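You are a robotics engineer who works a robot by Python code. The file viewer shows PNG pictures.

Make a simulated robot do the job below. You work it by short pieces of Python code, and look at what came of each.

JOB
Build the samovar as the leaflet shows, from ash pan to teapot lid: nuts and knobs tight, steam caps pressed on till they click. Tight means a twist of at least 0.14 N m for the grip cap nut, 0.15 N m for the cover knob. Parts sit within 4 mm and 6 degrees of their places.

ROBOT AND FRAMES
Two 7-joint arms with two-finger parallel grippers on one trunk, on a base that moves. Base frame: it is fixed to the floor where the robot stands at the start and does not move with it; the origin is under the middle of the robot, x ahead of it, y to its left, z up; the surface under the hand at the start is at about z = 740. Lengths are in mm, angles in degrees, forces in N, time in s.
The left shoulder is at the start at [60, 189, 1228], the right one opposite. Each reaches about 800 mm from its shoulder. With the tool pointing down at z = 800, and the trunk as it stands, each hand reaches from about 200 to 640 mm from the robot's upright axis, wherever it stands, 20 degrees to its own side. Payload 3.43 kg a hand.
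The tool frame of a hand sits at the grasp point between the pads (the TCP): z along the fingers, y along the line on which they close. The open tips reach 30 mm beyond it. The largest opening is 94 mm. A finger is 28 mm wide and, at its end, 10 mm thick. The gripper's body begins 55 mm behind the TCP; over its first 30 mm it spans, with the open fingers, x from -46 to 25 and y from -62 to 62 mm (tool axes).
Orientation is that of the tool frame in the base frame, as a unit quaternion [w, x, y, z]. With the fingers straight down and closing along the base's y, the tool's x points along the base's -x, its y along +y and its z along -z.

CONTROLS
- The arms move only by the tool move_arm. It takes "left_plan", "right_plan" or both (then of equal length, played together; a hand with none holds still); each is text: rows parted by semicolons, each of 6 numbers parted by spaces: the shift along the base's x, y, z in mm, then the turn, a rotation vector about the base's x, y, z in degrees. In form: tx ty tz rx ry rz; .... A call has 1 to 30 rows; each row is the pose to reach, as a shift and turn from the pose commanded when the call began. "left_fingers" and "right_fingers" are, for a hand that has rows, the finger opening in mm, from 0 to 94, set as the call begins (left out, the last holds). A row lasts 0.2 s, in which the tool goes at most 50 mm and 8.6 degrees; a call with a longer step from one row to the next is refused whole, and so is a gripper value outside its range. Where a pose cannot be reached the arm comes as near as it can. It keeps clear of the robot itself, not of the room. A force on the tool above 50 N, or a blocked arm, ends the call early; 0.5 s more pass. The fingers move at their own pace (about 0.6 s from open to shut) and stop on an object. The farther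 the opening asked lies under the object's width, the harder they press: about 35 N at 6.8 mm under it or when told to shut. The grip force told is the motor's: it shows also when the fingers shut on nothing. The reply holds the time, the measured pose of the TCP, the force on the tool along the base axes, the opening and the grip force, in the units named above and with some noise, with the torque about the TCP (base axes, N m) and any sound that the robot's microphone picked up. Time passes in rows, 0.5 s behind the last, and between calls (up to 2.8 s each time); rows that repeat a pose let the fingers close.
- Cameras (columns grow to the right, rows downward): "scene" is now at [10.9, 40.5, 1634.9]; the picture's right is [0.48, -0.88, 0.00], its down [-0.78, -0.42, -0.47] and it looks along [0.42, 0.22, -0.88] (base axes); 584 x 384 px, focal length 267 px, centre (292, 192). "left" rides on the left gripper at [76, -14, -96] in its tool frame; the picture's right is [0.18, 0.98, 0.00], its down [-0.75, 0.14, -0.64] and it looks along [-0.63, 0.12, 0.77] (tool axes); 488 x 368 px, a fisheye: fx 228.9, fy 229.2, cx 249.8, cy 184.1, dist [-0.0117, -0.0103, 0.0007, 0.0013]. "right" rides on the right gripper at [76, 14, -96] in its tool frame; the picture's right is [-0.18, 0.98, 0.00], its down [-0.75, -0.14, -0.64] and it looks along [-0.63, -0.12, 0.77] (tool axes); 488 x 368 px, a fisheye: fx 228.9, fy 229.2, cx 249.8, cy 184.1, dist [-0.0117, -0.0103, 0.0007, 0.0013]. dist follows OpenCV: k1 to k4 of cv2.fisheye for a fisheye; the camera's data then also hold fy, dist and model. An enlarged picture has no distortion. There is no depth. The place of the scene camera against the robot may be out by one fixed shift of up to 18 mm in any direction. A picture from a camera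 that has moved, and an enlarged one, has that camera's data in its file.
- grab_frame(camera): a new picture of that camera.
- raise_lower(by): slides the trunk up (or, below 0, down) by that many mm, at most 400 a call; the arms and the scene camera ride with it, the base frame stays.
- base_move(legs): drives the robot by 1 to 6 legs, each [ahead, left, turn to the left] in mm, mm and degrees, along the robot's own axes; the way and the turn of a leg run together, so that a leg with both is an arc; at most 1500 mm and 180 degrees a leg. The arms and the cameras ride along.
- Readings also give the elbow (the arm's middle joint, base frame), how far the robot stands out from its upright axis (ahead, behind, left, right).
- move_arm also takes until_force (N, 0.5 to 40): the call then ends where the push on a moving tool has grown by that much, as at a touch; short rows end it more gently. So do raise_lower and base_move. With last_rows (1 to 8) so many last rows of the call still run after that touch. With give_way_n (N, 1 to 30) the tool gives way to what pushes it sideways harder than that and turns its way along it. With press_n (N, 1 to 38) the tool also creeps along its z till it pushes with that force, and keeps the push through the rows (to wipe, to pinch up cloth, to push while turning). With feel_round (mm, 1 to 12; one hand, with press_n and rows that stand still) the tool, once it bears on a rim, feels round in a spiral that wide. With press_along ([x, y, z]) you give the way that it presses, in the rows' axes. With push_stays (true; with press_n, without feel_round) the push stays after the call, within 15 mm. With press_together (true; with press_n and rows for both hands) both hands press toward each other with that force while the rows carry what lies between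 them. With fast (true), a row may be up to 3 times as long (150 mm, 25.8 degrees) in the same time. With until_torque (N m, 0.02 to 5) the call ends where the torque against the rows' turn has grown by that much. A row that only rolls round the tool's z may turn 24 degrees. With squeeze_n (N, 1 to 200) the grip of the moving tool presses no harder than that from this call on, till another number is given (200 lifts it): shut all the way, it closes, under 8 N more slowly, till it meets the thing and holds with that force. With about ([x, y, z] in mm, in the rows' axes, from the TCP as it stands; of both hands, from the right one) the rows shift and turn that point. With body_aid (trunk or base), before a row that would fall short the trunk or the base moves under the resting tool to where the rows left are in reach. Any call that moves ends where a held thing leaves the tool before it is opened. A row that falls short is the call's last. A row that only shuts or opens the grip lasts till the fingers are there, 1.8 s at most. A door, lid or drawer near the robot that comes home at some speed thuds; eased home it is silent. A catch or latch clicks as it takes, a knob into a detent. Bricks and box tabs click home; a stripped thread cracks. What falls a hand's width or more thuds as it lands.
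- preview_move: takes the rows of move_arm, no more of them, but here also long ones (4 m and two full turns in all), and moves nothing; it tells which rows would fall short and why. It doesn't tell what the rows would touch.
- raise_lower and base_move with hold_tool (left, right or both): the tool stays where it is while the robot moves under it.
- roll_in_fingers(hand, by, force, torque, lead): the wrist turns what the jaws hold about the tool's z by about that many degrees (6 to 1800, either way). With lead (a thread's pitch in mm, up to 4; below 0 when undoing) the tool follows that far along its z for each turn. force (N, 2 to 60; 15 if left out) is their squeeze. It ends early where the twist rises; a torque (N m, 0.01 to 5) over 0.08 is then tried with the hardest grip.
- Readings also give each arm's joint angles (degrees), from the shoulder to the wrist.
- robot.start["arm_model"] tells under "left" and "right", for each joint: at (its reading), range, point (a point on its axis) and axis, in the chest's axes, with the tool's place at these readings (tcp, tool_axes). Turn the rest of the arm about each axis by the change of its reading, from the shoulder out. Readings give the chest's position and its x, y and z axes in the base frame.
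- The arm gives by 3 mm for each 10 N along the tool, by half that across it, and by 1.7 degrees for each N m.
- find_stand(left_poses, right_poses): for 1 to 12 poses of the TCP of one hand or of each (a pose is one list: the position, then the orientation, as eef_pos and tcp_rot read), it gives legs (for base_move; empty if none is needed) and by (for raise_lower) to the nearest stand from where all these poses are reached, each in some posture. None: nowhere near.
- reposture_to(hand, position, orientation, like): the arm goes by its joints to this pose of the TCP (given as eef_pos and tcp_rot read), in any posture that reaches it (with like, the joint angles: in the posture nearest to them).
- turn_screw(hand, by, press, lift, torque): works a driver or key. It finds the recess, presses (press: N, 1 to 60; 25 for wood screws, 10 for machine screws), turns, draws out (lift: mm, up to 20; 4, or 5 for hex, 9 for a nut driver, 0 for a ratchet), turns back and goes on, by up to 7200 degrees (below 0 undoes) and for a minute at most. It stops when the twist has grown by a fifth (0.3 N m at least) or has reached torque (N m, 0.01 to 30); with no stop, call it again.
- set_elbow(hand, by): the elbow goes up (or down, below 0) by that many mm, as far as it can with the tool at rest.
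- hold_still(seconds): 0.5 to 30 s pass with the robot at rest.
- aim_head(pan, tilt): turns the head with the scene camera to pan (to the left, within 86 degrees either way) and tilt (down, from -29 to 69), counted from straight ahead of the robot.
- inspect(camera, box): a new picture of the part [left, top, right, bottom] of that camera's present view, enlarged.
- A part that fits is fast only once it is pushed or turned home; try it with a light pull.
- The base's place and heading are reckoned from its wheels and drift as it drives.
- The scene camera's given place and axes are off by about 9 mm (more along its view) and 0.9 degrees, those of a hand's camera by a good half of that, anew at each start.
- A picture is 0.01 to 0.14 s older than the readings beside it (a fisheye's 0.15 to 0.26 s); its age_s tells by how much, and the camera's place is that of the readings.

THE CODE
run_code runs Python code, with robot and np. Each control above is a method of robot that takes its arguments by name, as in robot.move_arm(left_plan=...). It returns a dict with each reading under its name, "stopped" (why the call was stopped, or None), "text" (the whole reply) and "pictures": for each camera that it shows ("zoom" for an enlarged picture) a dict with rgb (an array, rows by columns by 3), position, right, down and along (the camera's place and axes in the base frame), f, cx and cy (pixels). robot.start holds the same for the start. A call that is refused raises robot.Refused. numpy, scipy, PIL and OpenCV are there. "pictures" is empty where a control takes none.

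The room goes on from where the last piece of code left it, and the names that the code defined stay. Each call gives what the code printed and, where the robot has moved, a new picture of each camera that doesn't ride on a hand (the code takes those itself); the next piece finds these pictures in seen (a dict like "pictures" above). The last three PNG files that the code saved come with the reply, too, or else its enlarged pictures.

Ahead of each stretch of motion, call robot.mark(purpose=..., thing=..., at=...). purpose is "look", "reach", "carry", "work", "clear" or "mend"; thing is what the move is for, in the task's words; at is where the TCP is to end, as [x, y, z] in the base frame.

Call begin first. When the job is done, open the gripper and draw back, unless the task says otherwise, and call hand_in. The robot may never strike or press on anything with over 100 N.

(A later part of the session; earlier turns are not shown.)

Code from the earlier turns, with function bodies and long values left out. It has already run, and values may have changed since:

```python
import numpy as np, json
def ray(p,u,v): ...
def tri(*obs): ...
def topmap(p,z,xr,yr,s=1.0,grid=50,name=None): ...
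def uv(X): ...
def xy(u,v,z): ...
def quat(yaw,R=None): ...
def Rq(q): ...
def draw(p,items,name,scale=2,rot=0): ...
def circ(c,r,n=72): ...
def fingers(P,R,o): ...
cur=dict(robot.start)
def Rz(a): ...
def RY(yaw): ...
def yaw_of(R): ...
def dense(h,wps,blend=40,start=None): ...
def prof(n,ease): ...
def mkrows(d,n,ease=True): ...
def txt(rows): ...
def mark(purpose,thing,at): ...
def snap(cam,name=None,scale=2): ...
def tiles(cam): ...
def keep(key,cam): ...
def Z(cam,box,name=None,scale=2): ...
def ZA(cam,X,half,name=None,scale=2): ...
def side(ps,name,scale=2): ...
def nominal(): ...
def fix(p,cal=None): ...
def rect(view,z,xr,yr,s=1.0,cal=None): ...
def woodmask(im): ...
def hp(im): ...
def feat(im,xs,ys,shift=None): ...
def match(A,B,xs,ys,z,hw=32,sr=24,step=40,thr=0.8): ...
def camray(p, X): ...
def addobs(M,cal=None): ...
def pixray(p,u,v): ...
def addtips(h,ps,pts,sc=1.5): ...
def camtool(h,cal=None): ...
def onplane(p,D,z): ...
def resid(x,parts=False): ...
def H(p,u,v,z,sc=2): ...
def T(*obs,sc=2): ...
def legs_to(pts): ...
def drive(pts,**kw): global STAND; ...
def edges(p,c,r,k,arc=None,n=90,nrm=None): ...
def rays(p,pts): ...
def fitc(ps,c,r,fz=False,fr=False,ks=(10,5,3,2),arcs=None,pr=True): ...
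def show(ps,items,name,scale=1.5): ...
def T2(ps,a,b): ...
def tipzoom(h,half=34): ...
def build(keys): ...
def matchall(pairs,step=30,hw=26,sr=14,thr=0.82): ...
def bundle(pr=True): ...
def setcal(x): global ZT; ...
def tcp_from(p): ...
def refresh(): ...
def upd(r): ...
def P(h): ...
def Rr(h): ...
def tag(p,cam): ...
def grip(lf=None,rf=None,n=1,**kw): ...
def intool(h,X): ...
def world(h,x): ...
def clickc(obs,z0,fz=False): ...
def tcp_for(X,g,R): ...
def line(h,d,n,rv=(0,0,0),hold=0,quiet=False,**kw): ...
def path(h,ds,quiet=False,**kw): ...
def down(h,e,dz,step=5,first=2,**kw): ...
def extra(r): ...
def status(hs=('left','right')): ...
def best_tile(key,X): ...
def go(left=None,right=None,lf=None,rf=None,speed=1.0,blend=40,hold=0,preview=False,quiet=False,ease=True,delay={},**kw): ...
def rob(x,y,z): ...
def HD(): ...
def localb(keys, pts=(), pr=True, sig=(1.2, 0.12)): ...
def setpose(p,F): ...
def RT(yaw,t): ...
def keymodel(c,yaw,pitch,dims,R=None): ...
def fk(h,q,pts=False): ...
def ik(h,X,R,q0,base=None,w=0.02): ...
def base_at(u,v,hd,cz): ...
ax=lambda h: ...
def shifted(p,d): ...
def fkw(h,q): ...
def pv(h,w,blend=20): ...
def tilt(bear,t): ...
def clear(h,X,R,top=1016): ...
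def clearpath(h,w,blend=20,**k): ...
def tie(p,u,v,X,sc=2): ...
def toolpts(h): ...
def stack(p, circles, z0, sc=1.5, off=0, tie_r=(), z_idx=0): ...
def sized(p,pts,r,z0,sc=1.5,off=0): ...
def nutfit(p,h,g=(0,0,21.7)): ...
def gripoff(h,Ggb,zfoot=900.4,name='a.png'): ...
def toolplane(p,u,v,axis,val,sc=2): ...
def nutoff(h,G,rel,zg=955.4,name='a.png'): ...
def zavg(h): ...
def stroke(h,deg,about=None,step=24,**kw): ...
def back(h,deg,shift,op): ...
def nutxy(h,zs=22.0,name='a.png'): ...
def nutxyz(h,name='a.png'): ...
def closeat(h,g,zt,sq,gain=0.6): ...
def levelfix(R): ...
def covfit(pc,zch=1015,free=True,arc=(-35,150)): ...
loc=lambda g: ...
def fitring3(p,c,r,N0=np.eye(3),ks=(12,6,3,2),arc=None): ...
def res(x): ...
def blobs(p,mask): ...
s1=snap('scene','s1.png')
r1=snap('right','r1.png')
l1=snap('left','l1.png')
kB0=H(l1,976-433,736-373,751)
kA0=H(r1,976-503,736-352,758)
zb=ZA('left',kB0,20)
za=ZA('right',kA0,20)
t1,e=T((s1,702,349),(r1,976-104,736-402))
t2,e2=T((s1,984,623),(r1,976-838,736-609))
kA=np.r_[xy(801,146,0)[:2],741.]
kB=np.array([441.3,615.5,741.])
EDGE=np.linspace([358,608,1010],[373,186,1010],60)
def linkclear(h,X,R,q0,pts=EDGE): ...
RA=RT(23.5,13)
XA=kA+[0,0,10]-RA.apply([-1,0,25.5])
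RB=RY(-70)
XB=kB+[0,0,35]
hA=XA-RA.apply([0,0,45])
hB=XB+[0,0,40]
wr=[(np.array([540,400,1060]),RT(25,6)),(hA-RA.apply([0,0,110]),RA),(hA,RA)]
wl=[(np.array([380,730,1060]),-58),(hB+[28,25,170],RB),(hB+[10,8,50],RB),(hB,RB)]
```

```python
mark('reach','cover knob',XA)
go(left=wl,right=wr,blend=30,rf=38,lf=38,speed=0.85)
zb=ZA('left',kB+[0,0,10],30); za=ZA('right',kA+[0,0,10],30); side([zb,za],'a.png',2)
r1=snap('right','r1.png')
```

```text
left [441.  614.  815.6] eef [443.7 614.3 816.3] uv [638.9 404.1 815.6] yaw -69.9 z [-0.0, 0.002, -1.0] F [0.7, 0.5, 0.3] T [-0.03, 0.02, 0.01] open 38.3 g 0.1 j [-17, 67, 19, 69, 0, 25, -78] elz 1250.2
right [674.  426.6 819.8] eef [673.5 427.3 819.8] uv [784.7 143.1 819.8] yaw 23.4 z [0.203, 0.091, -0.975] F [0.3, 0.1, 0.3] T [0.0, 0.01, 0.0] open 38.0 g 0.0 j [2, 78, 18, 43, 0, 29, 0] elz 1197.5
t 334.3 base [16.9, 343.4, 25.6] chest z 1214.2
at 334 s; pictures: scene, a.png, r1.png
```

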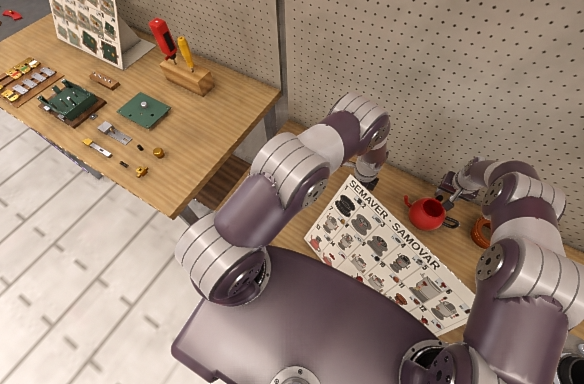

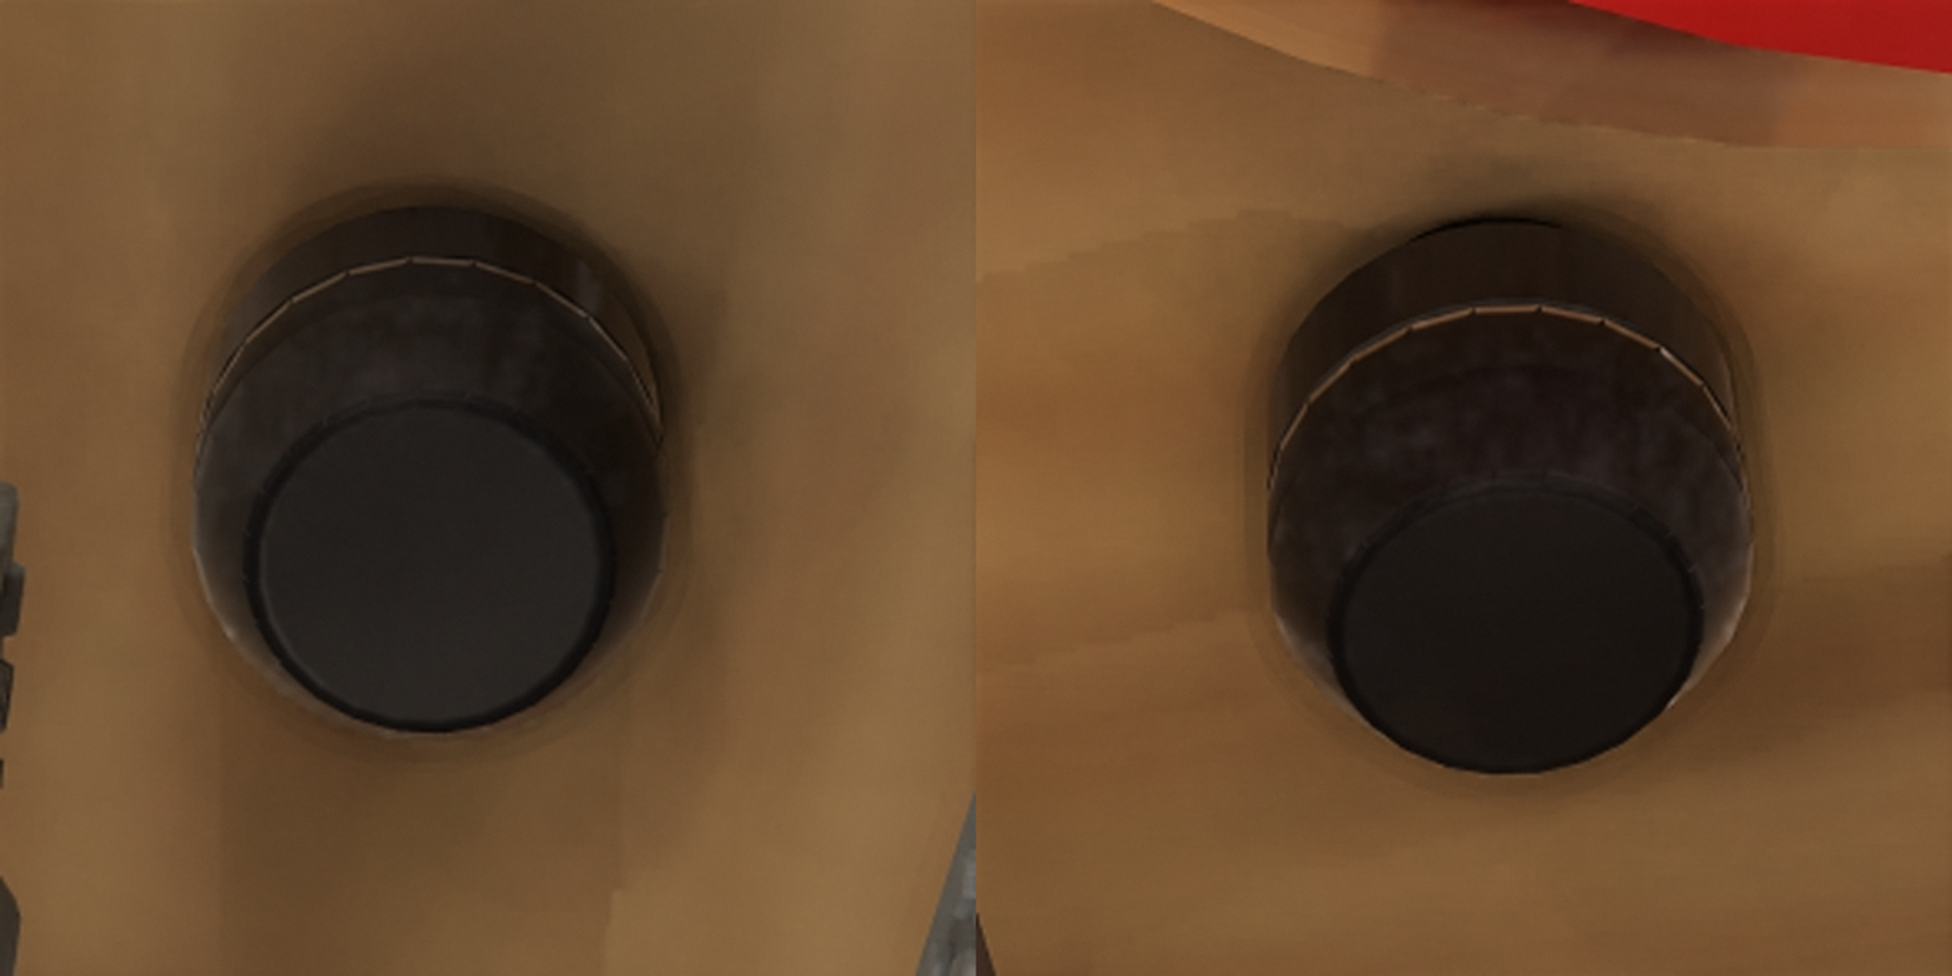

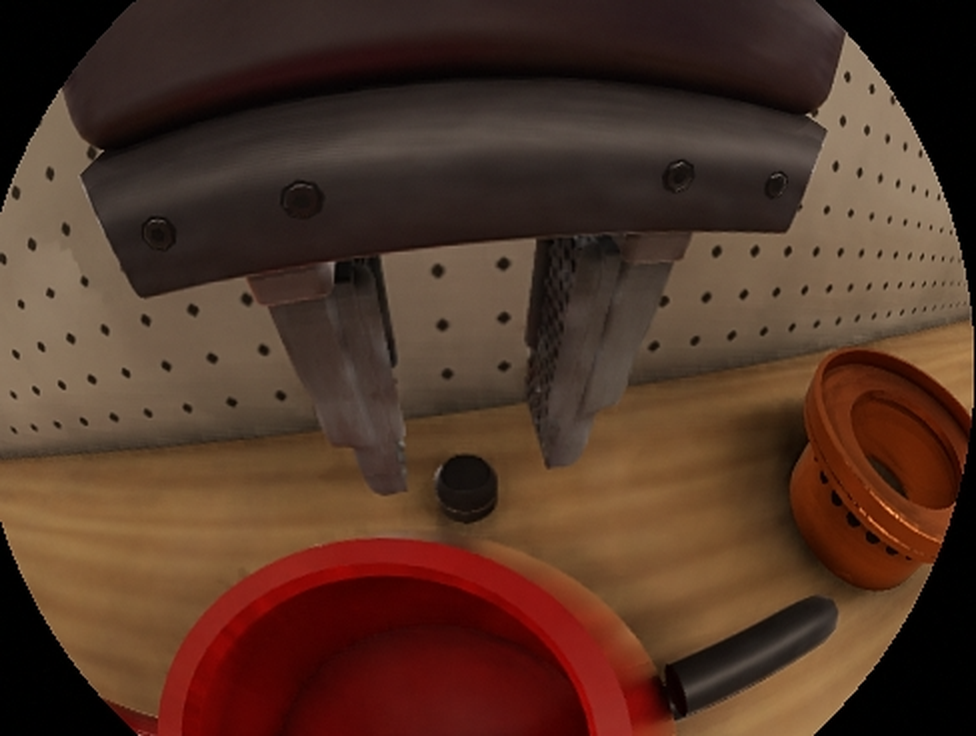

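```python
xa=stack(za,[[(1285,350),(1330,290),(1410,241),(1500,216),(1565,226),(1640,262),(1705,322)],[(1270,490),(1290,432),(1350,360),(1412,327),(1505,306),(1603,318),(1700,383),(1745,470)],[(1328,635),(1360,545),(1440,487),(1515,474),(1600,490),(1680,555),(1703,635),(1660,722),(1515,773),(1390,738)]],741,sc=2,off=976,tie_r=[(0,1)])
xb=stack(zb,[[(225,345),(280,262),(360,215),(430,204),(510,218),(580,262),(635,335)],[(200,430),(230,365),(292,300),(347,272),(440,258),(535,283),(625,360),(660,425)],[(246,565),(275,468),(350,405),(430,392),(520,410),(590,475),(616,565),(575,680),(430,733),(290,680)]],741,sc=2,tie_r=[(0,1)])
ca,ra=fitc([za],[xa[0],xa[1],xa[6]],xa[7],fz=True,ks=(3,2)); cb,rb=fitc([zb],[xb[0],xb[1],xb[6]],xb[7],fz=True,ks=(3,2))
print(intool('right',ca),intool('left',cb))
rT=Z('right',[130,0,420,130]); rT=snap('right'); ti2,_=fitc([rT],xy(703,169,822),30.5,fr=True,ks=(20,10,5,2),arcs=[(-60,110)]); print(uv(ti2))
pCr1=ZA('right',xy(745,-33,770),70,'b.png')
print('wall',[uv(H(r1,976-u,736-v,741)) for u,v in ((200,444),(460,411),(700,370))])
```

```text
stack [693.35, 435.92, 741.0, 11.93, 748.12, 11.93, 757.29, 9.11] err 0.3
stack [439.83, 613.15, 741.0, 11.67, 747.84, 11.68, 757.19, 9.01] err 0.23
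circle [693.3, 435.9, 757.29] r 9.10 n 85 inl 1.00 med 0.03
circle [439.75, 613.24, 757.19] r 8.97 n 88 inl 1.00 med 0.02
[-7.   0.7 65.7] [-0.4 -1.4 58.4]
circle [589.85, 419.89, 822.57] r 30.50 n 71 inl 0.80 med 0.14
[704.2 168.4 822.6]
wall [array([852.8, 275.4, 741. ]), array([856.3, 140.9, 741. ]), array([861.4,   7.1, 741. ])]
at 334 s; pictures: b.png
```

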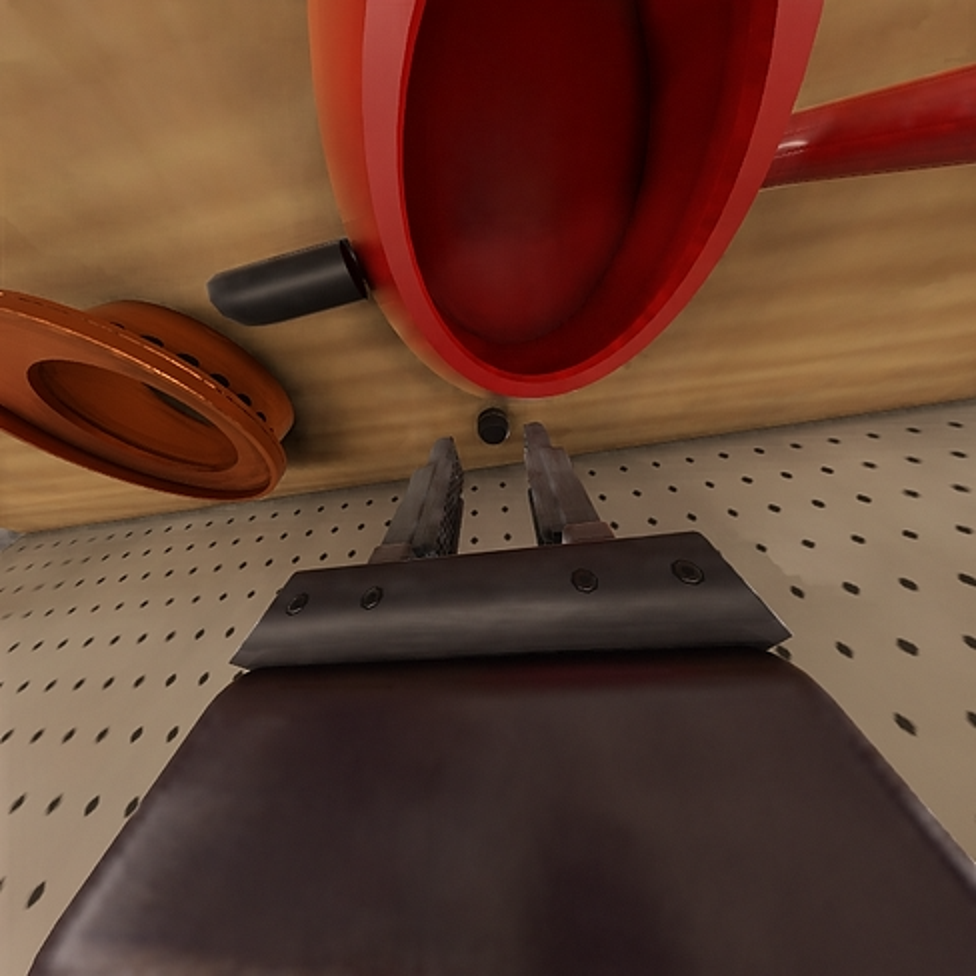

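```python
kA=np.r_[ca[:2],741.]; kB=np.r_[cb[:2],741.]
XA=kA+[0,0,5.6]-Rr('right').apply([0,0,30]); XB=kB+[0,0,33.3]; print(XA,XB,(XA+Rr('right').apply([[14,0,30],[-14,0,30]]))[:,2])
go(left=[XB],right=[XA],speed=0.4,until_force=5)
zb=ZA('left',kB+[0,0,10],34); za=ZA('right',kA+[0,0,10],34); side([zb,za],'a.png',2)
ca,ra=fitc([za],kA+[0,0,16.3],9.05,fz=True,ks=(24,12,6,3,2)); cb,rb=fitc([zb],kB+[0,0,16.3],9.05,fz=True,ks=(24,12,6,3,2))
print(intool('right',ca-[0,0,16.3]),intool('left',cb-[0,0,16.3]))
```

```text
[687.2 433.2 775.8] [439.8 613.2 774.3] [743.5 749.7]
left [441.7 614.4 774.7] eef [443.2 613.2 776.2] uv [639.7 404.2 774.7] yaw -69.7 z [-0.0, 0.002, -1.0] F [0.5, -1.2, 0.7] T [0.03, -0.02, 0.01] open 38.3 g 0.1 j [-17, 75, 18, 63, -1, 24, -78] elz 1216.3
right [686.4 434.  777.5] eef [685.7 434.9 777.2] uv [799.  145.2 777.5] yaw 23.4 z [0.205, 0.091, -0.975] F [0.0, 0.4, -0.4] T [0.0, -0.03, -0.01] open 38.0 g 0.1 j [2, 95, 8, 29, 0, 35, 0] elz 1130.9
t 336.6 base [16.9, 343.5, 25.6] chest z 1214.2
circle [693.27, 434.49, 757.3] r 9.14 n 87 inl 1.00 med 0.03
circle [440.52, 613.06, 757.3] r 10.34 n 50 inl 1.00 med 0.09
[ 1.8 -2.3 37.1] [-0.9 -1.6 33.7]
at 337 s; pictures: scene, a.png
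```

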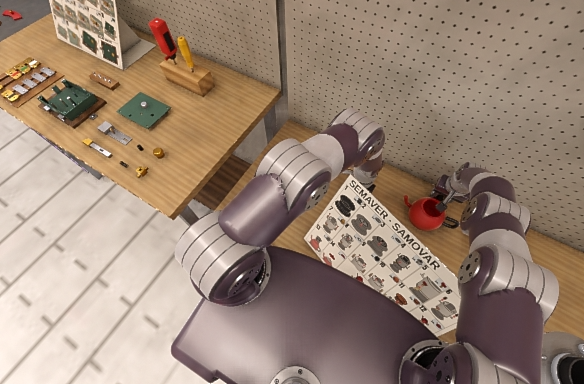

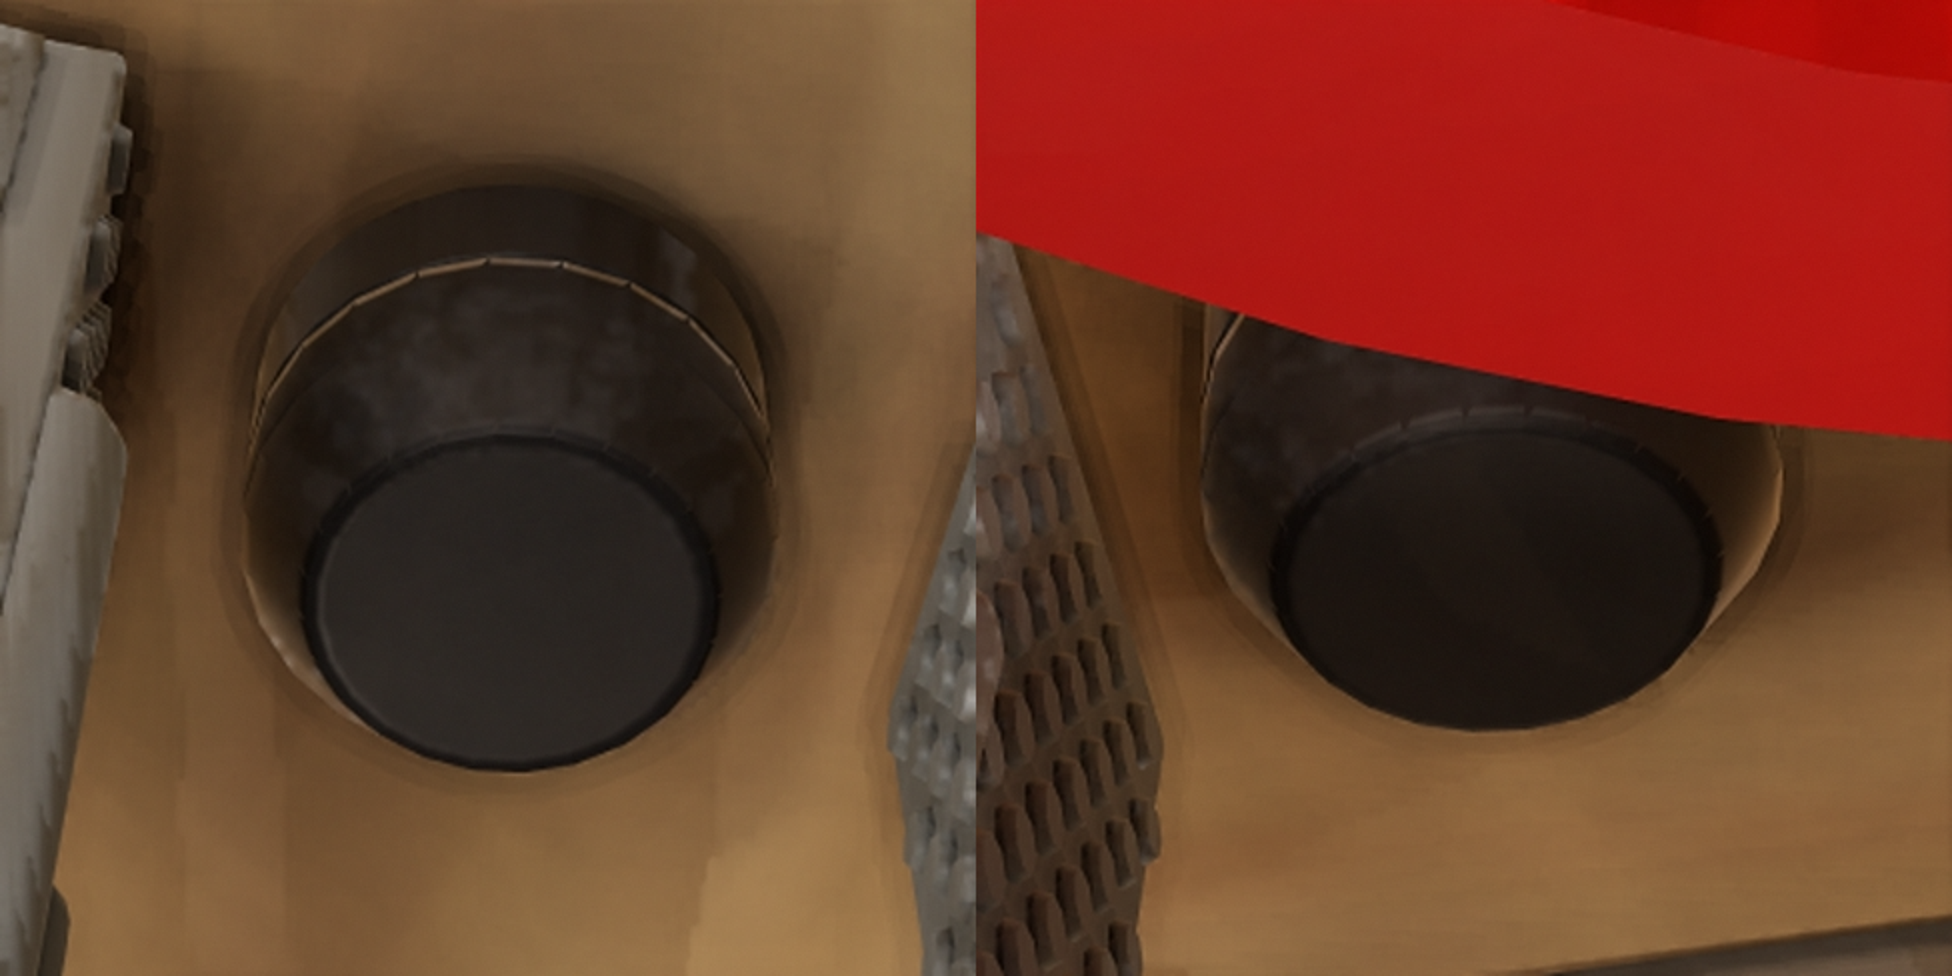

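```python
r=upd(robot.move_arm(left_plan=txt([[0,0,-1.3,0,0,0]]*5),right_plan=txt([[0.3,-0.5,-2.1,0,0,0]]*5),left_fingers=0,right_fingers=0,squeeze_n=20)); extra(r); status()
zb=ZA('left',kB+[0,0,10],34); za=ZA('right',kA+[0,0,10],34)
def knobtop(p,h,c0,ks=(24,12,6,3,2)):
    best=None
    for dx in (-3,0,3):
        for dy in (-2,0,2):
            c,r=fitc([p],np.array(c0)+Rr(h).apply([dx,dy,0])*[1,1,0],9.05,fz=True,fr=True,ks=(10,5,2),pr=False)
            O,d=rays(p,edges(p,c,9.05,3)); X=O+d*((c[2]-O[2])/d[:,2])[:,None]; s=np.sum(np.abs(np.hypot(*(X-c)[:,:2].T)-9.05)<0.3)
            if best is None or s>best[0]: best=(s,c)
    return best[1],best[0]
ca,sa=knobtop(za,'right',kA+[0,0,16.3]); cb,sb=knobtop(zb,'left',kB+[0,0,16.3]); print(sa,sb)
G_kA=intool('right',ca-[0,0,16.3]); G_kB=intool('left',cb-[0,0,16.3]); R_pA=Rr('right'); R_pB=Rr('left'); print(G_kA,G_kB)
show([zb,za],[circ(ca,9.05,40),circ(cb,9.05,40),circ(cb-[0,0,9.3],11.8,40),circ(ca-[0,0,9.3],11.8,40)],'a.png',2)
```

```text
left [440.3 614.4 773.2] eef [440.1 612.8 774. ] uv [638.3 404.7 773.2] yaw -69.8 z [-0.006, 0.003, -1.0] F [0.4, 0.1, -1.1] T [0.0, -0.02, -0.04] open 22.6 g 13.8 j [-17, 75, 18, 62, -1, 25, -78] elz 1212.7
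right [687.  434.2 775.2] eef [686.4 434.6 775. ] uv [799.7 145.2 775.2] yaw 23.3 z [0.207, 0.095, -0.974] F [0.1, 0.7, 0.7] T [0.03, -0.02, 0.01] open 21.4 g 21.0 j [2, 96, 7, 28, 0, 35, 0] elz 1128.5
t 338.1 base [16.9, 343.5, 25.6] chest z 1214.2
60 71
[ 0.4 -0.9 35.1] [-2.  -0.3 32.2]
at 338 s; pictures: scene, a.png
```

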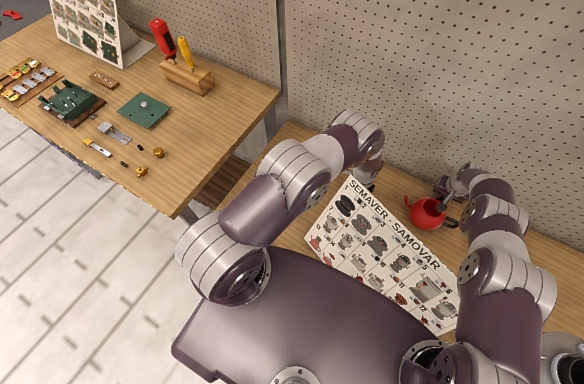

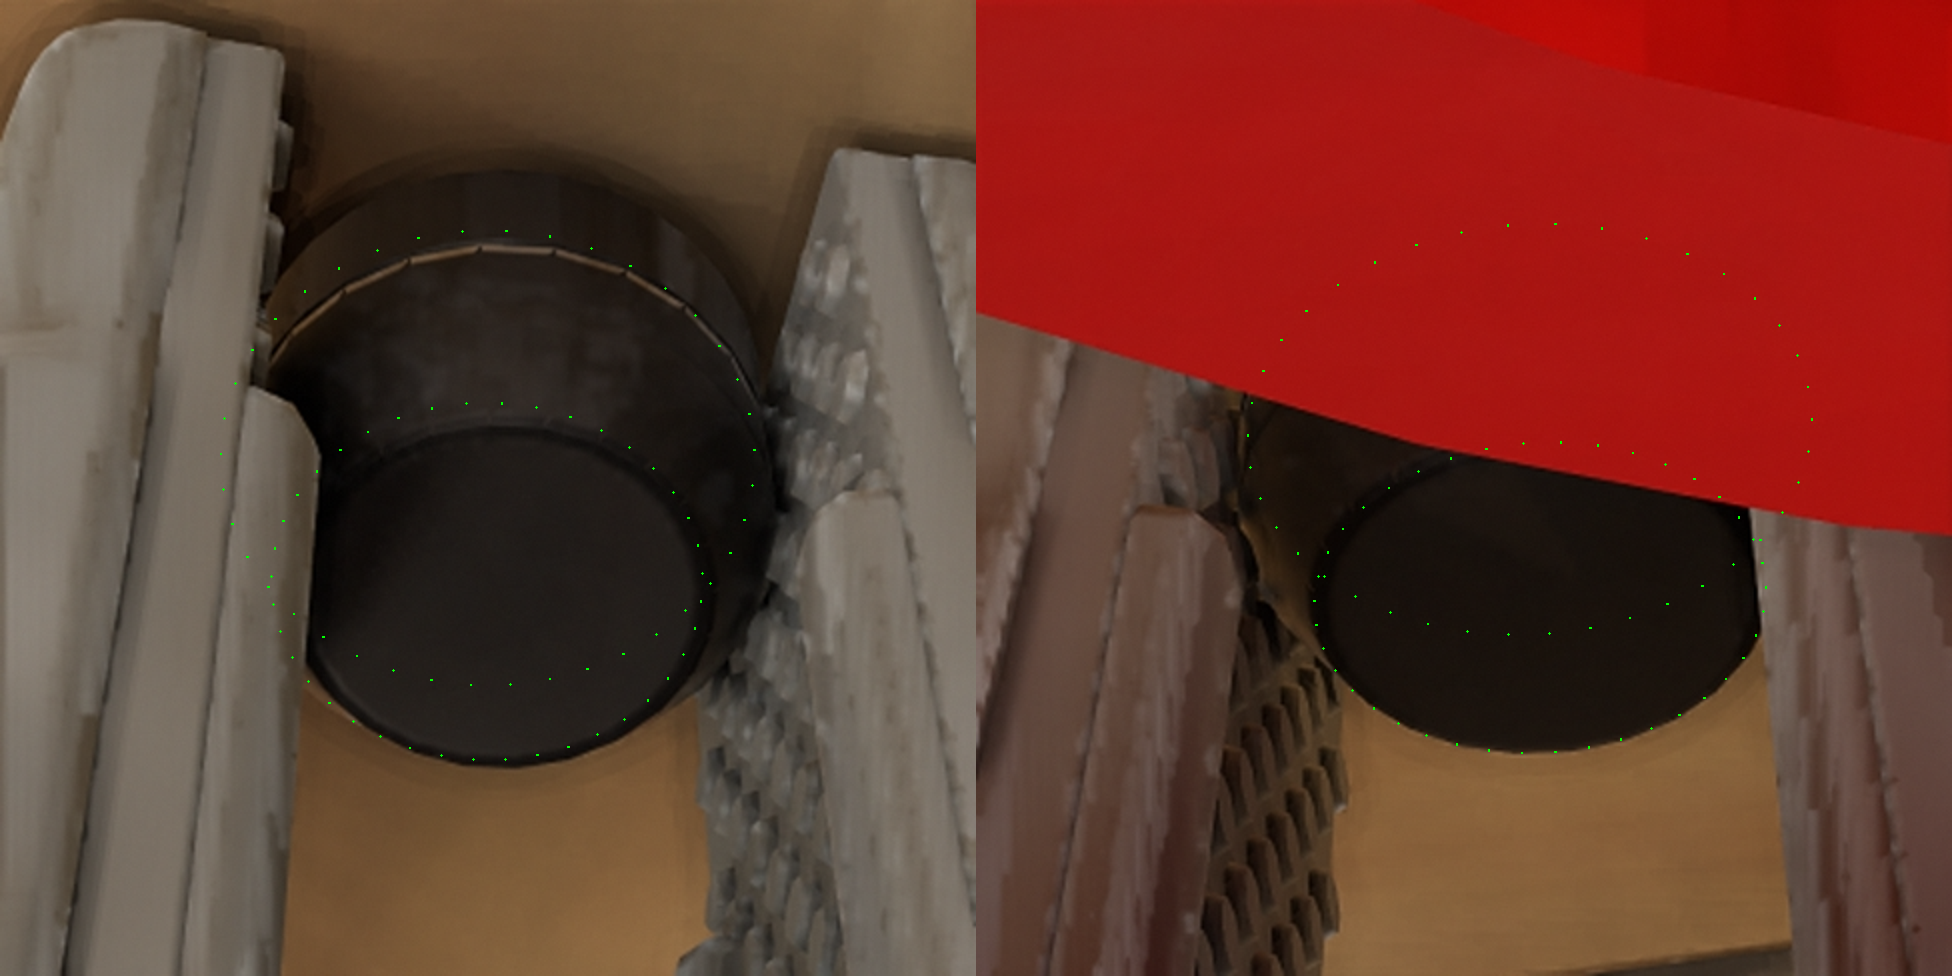

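```python
RA1=Rz(112.3-23.3)*R_pA; RB1=Rz(-68.0+69.8)*R_pB
wr=[P('right')-R_pA.apply([0,0,120]),(np.array([560,400,1070]),Rz(40)*R_pA),(rob(300,-100,1100),RA1)]
wl=[P('left')+[8,6,60],P('left')+[28,25,200],(np.array([430,670,1085]),RB1),(rob(310,270,1100),RB1)]
for h,w in (('right',wr),('left',wl)):
    X,Q,*_=dense(h,w,30); q=np.array(cur[h+'_joint angles'],float); o=[]
    for i in list(range(0,600,40))+[599]:
        r_=linkclear(h,X[i],Q[i],q); q=r_[0]; W=X[i]+Q[i].apply(toolpts(h)); o.append((r_[3],r_[5],int(856-max(uv(x_)[0] for x_ in W))))
    print(h,o)
t=go(left=wl,right=wr,blend=30,preview=True)
if 'every row' in t:
    mark('carry','cover knob',[428.6,-50.2,1025])
    go(left=wl,right=wr,blend=30,speed=0.9)
    drive([(86,-123,22)])
    nS8=ZA('scene',[408,10,990],45,'b.png')
    zb=ZA('left',world('left',G_kB)+[0,0,8],34); za=ZA('right',world('right',G_kA)+[0,0,8],34); side([zb,za],'a.png',2)
```

```text
right [(117, 221, 12), (187, 192, 22), (230, 168, 32), (243, 151, 44), (243, 139, 59), (243, 133, 76), (243, 130, 94), (243, 138, 113), (243, 152, 131), (243, 137, 154), (232, 104, 183), (221, 75, 213), (213, 53, 243), (210, 49, 275), (212, 53, 308), (217, 57, 340)]
left [(62, 39, 152), (82, 52, 146), (94, 42, 139), (101, 38, 132), (116, 44, 125), (140, 51, 119), (162, 67, 122), (185, 64, 130), (212, 64, 139), (222, 64, 161), (221, 70, 193), (227, 88, 226), (240, 108, 258), (257, 129, 290), (279, 158, 323), (304, 189, 354)]
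15 every row is in reach
left [ 177.2  720.2 1101.6] eef [ 176.7  719.3 1101.1] uv [ 434.1  601.4 1101.6] yaw -68.4 z [-0.005, 0.0, -1.0] F [0.1, 0.2, -0.4] T [-0.01, 0.0, 0.01] open 22.3 g 21.0 j [18, -3, 22, 126, 0, 34, -112] elz 1511.1
right [ 327.5  385.  1101.1] eef [ 327.2  383.6 1100.8] uv [ 447.9  234.2 1101.1] yaw 112.5 z [-0.089, 0.209, -0.974] F [0.4, -0.7, -0.6] T [0.02, 0.02, -0.03] open 21.6 g 21.1 j [-11, -17, 41, 120, 22, 35, -94] elz 1498.8
t 342.8 base [16.9, 343.5, 25.6] chest z 1214.0
[[-72.0, -433.2, -3.6]]
left [ 316.8  273.6 1100.8] eef [ 316.4  273.  1101.1] uv [ 396.3  135.  1100.8] yaw -71.7 z [-0.005, 0.0, -1.0] F [-0.1, 0.3, -0.8] T [0.0, 0.01, -0.04] open 22.3 g 20.4 j [18, -3, 22, 126, 0, 34, -112] elz 1509.1
right [ 448.5  -70.8 1099.4] eef [ 447.1  -71.3 1098.6] uv [ 389.3 -233.7 1099.4] yaw 109.2 z [-0.075, 0.21, -0.975] F [-0.6, 0.6, 0.2] T [-0.04, 0.04, -0.01] open 21.6 g 20.9 j [-11, -17, 41, 120, 22, 35, -94] elz 1500.0
t 345.7 base [138.3, -95.8, 22.3] chest z 1213.8
base uv [  92.3 -140.6   22.3]
at 346 s; pictures: scene, b.png, a.png
```

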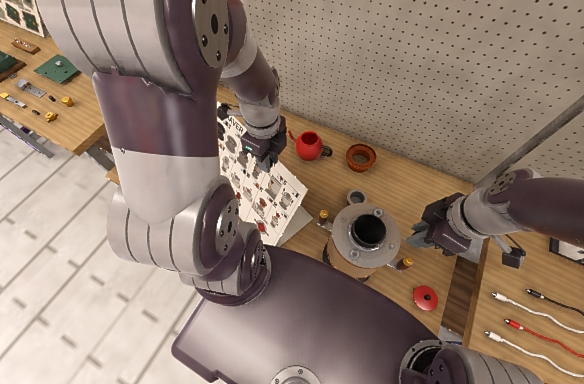

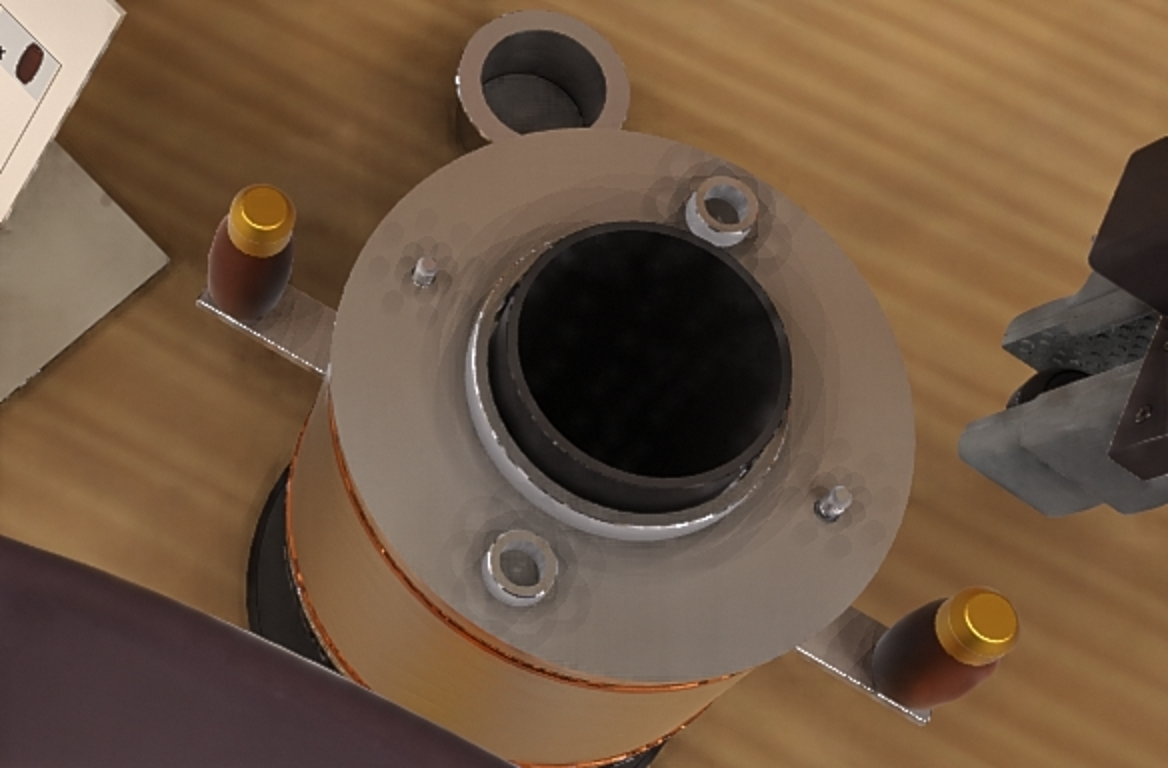

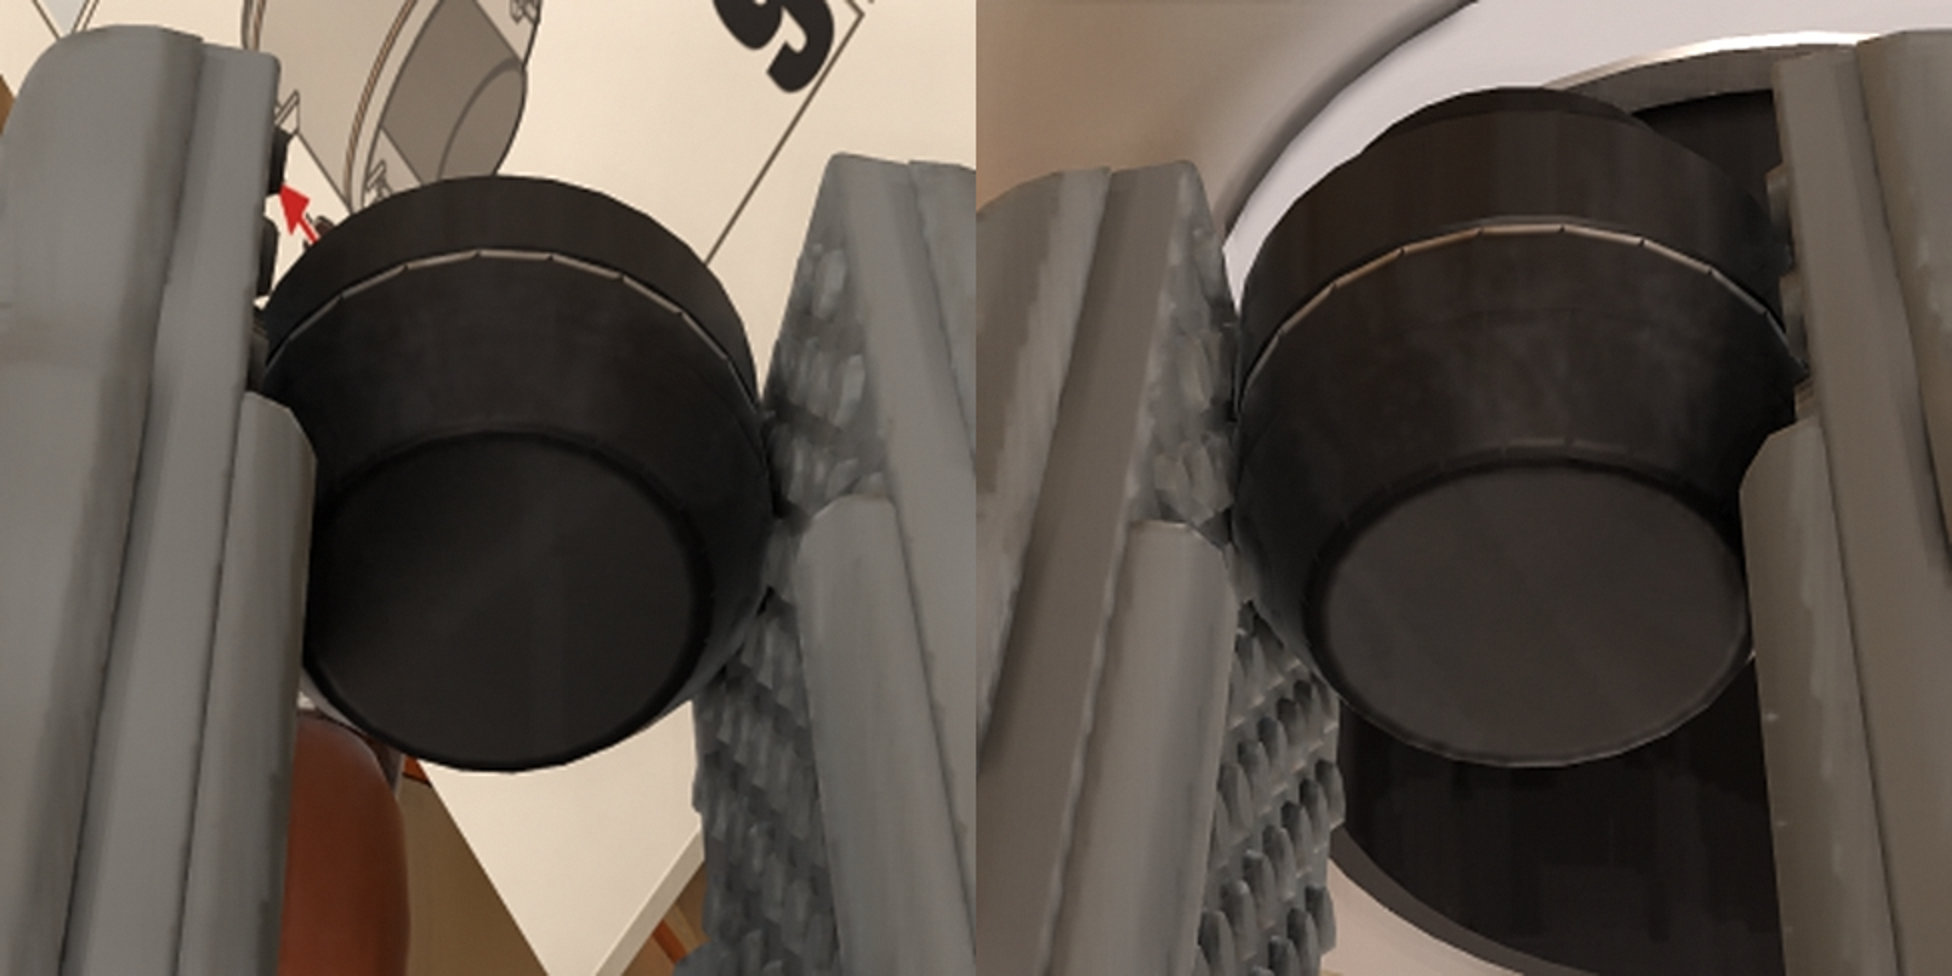

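```python
z1=ZA('left',world('right',G_kA)+[0,0,10],16); z2=ZA('right',world('left',G_kB)+[0,0,10],16); side([z1,z2],'a.png',2)
ch,rc=fitc([nS8],H(nS8,650,351,1015),35.7,fz=True,ks=(5,2)); cL=H(nS8,427,263,994.5); cR=H(nS8,840,495,994.5); nL=H(nS8,264,209,971); nR=H(nS8,989,616,971)
for k in ((cL,cR),(nL,nR)): d=k[0]-k[1]; print(k,(k[0]+k[1])/2,np.linalg.norm(d),np.degrees(np.arctan2(d[1],d[0])))
r1=snap('right','r1.png'); l1=snap('left','l1.png')
```

```text
circle [408.91, 11.44, 1015.0] r 35.70 n 90 inl 1.00 med 0.02
(array([388.2,  72.4, 994.5]), array([428.1, -48.6, 994.5])) [408.2  11.9 994.5] 127.39527255177383 108.24815497949508
(array([371.8, 121. , 971. ]), array([445. , -97.7, 971. ])) [408.4  11.6 971. ] 230.57728458349624 108.5000690300981
at 346 s; pictures: a.png, r1.png, l1.png
```

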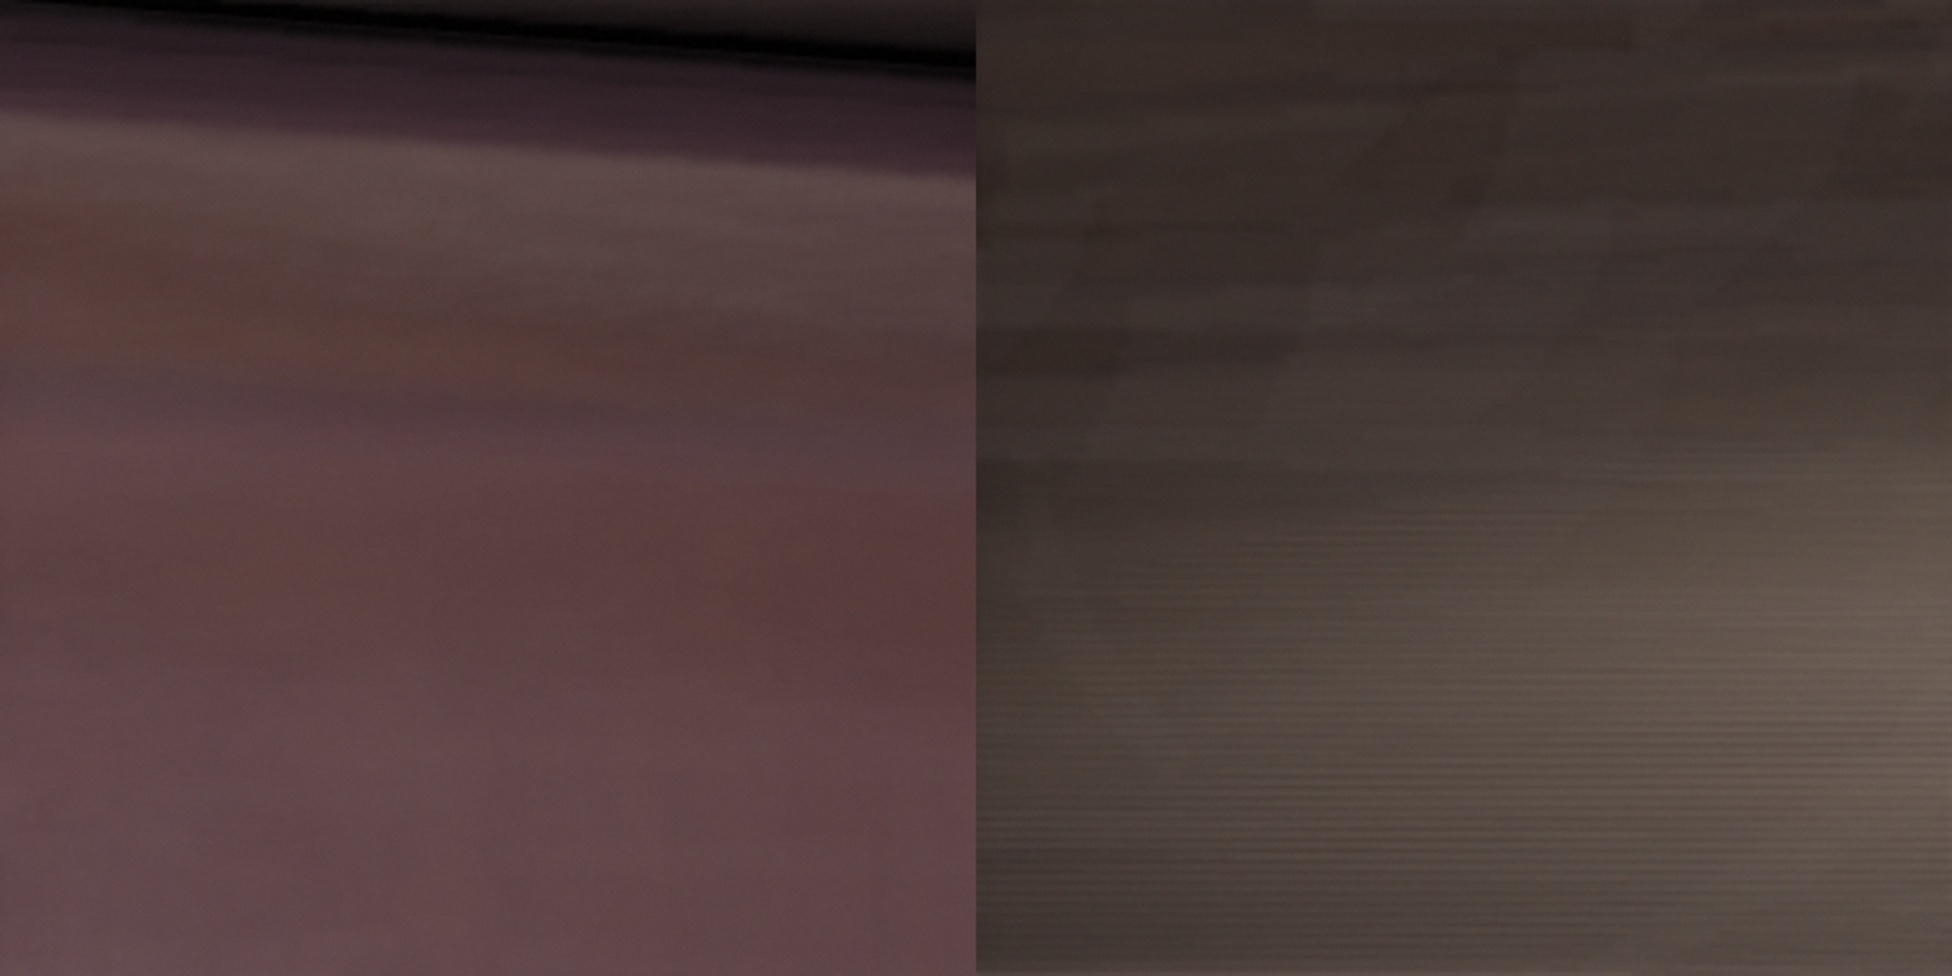

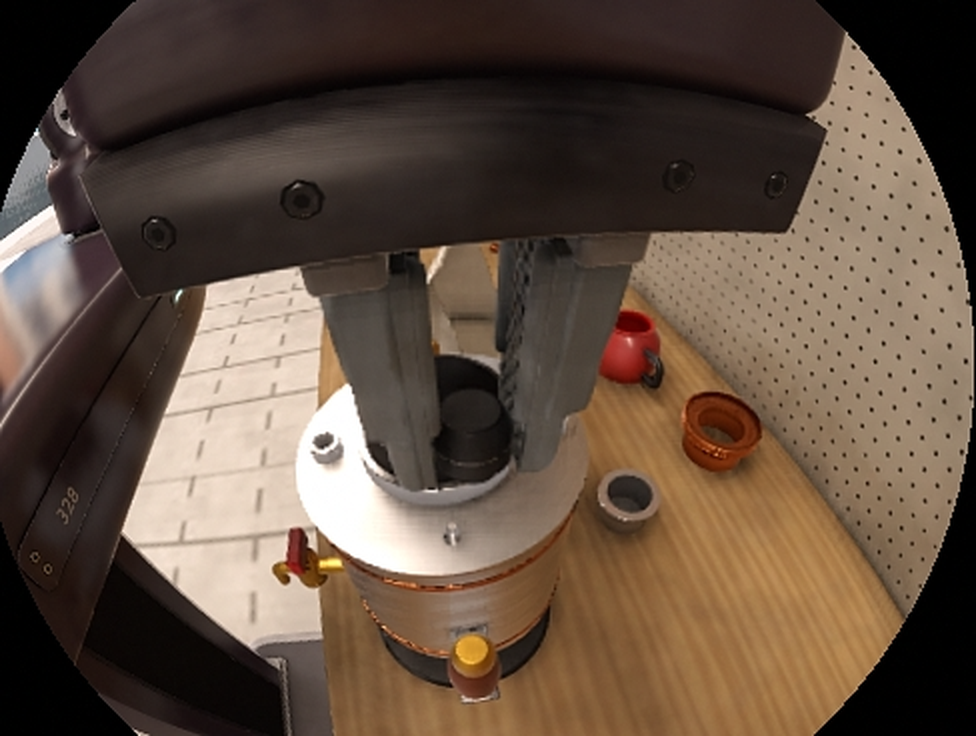

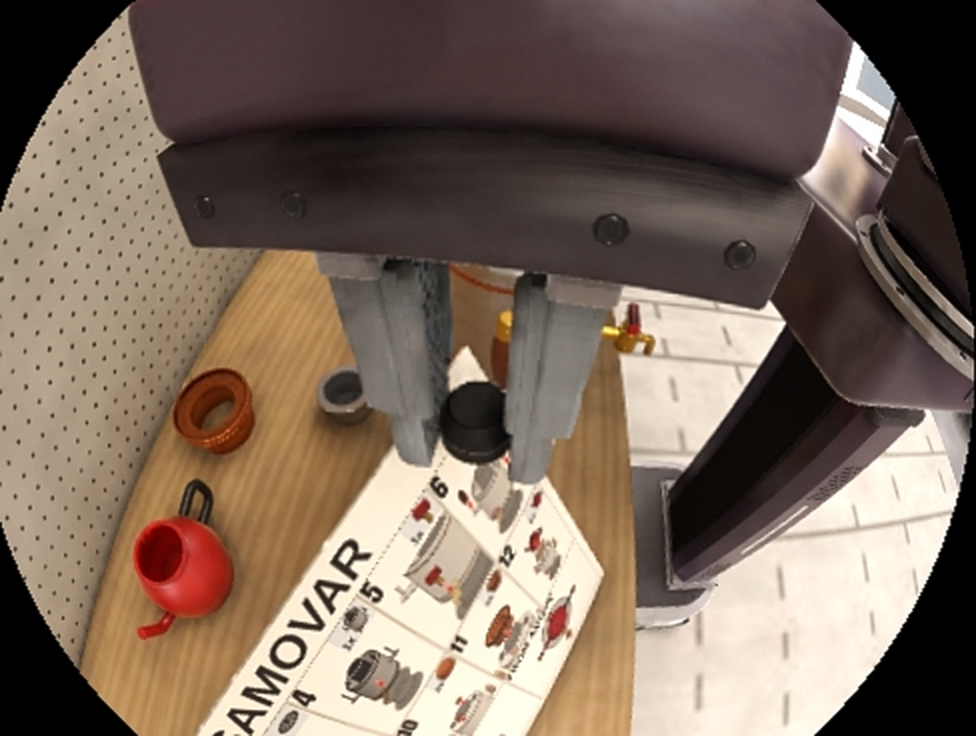

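```python
za2=ZA('right',world('right',G_kA)+[0,0,6],22,'a.png')
zf=world('right',G_kA)[2]
x=stack(za,[[(1362,152),(1400,118),(1450,97),(1520,86),(1585,94),(1635,118)],[(1247,310),(1275,250),(1320,195),(1360,160),(1640,122),(1700,158),(1755,210)],[(1245,385),(1280,330),(1335,283),(1403,247),(1483,227),(1565,227),(1645,238),(1712,269),(1775,330)],[(1305,605),(1330,520),(1400,462),(1520,437),(1640,450),(1715,500),(1720,680),(1640,745),(1530,767),(1400,735),(1330,675)]],zf,sc=2,off=976,tie_r=[(1,2)])
print(zf, intool('right',[x[0],x[1],zf]), x[2::2]-zf)
```

```text
stack [448.07, -69.57, 1065.15, 7.63, 1071.39, 11.07, 1077.71, 11.07, 1086.54, 8.79] err 0.42
1065.152329186133 [ 6.3 -0.  33.7] [ 0.   6.2 12.6 21.4]
at 346 s; pictures: a.png
```

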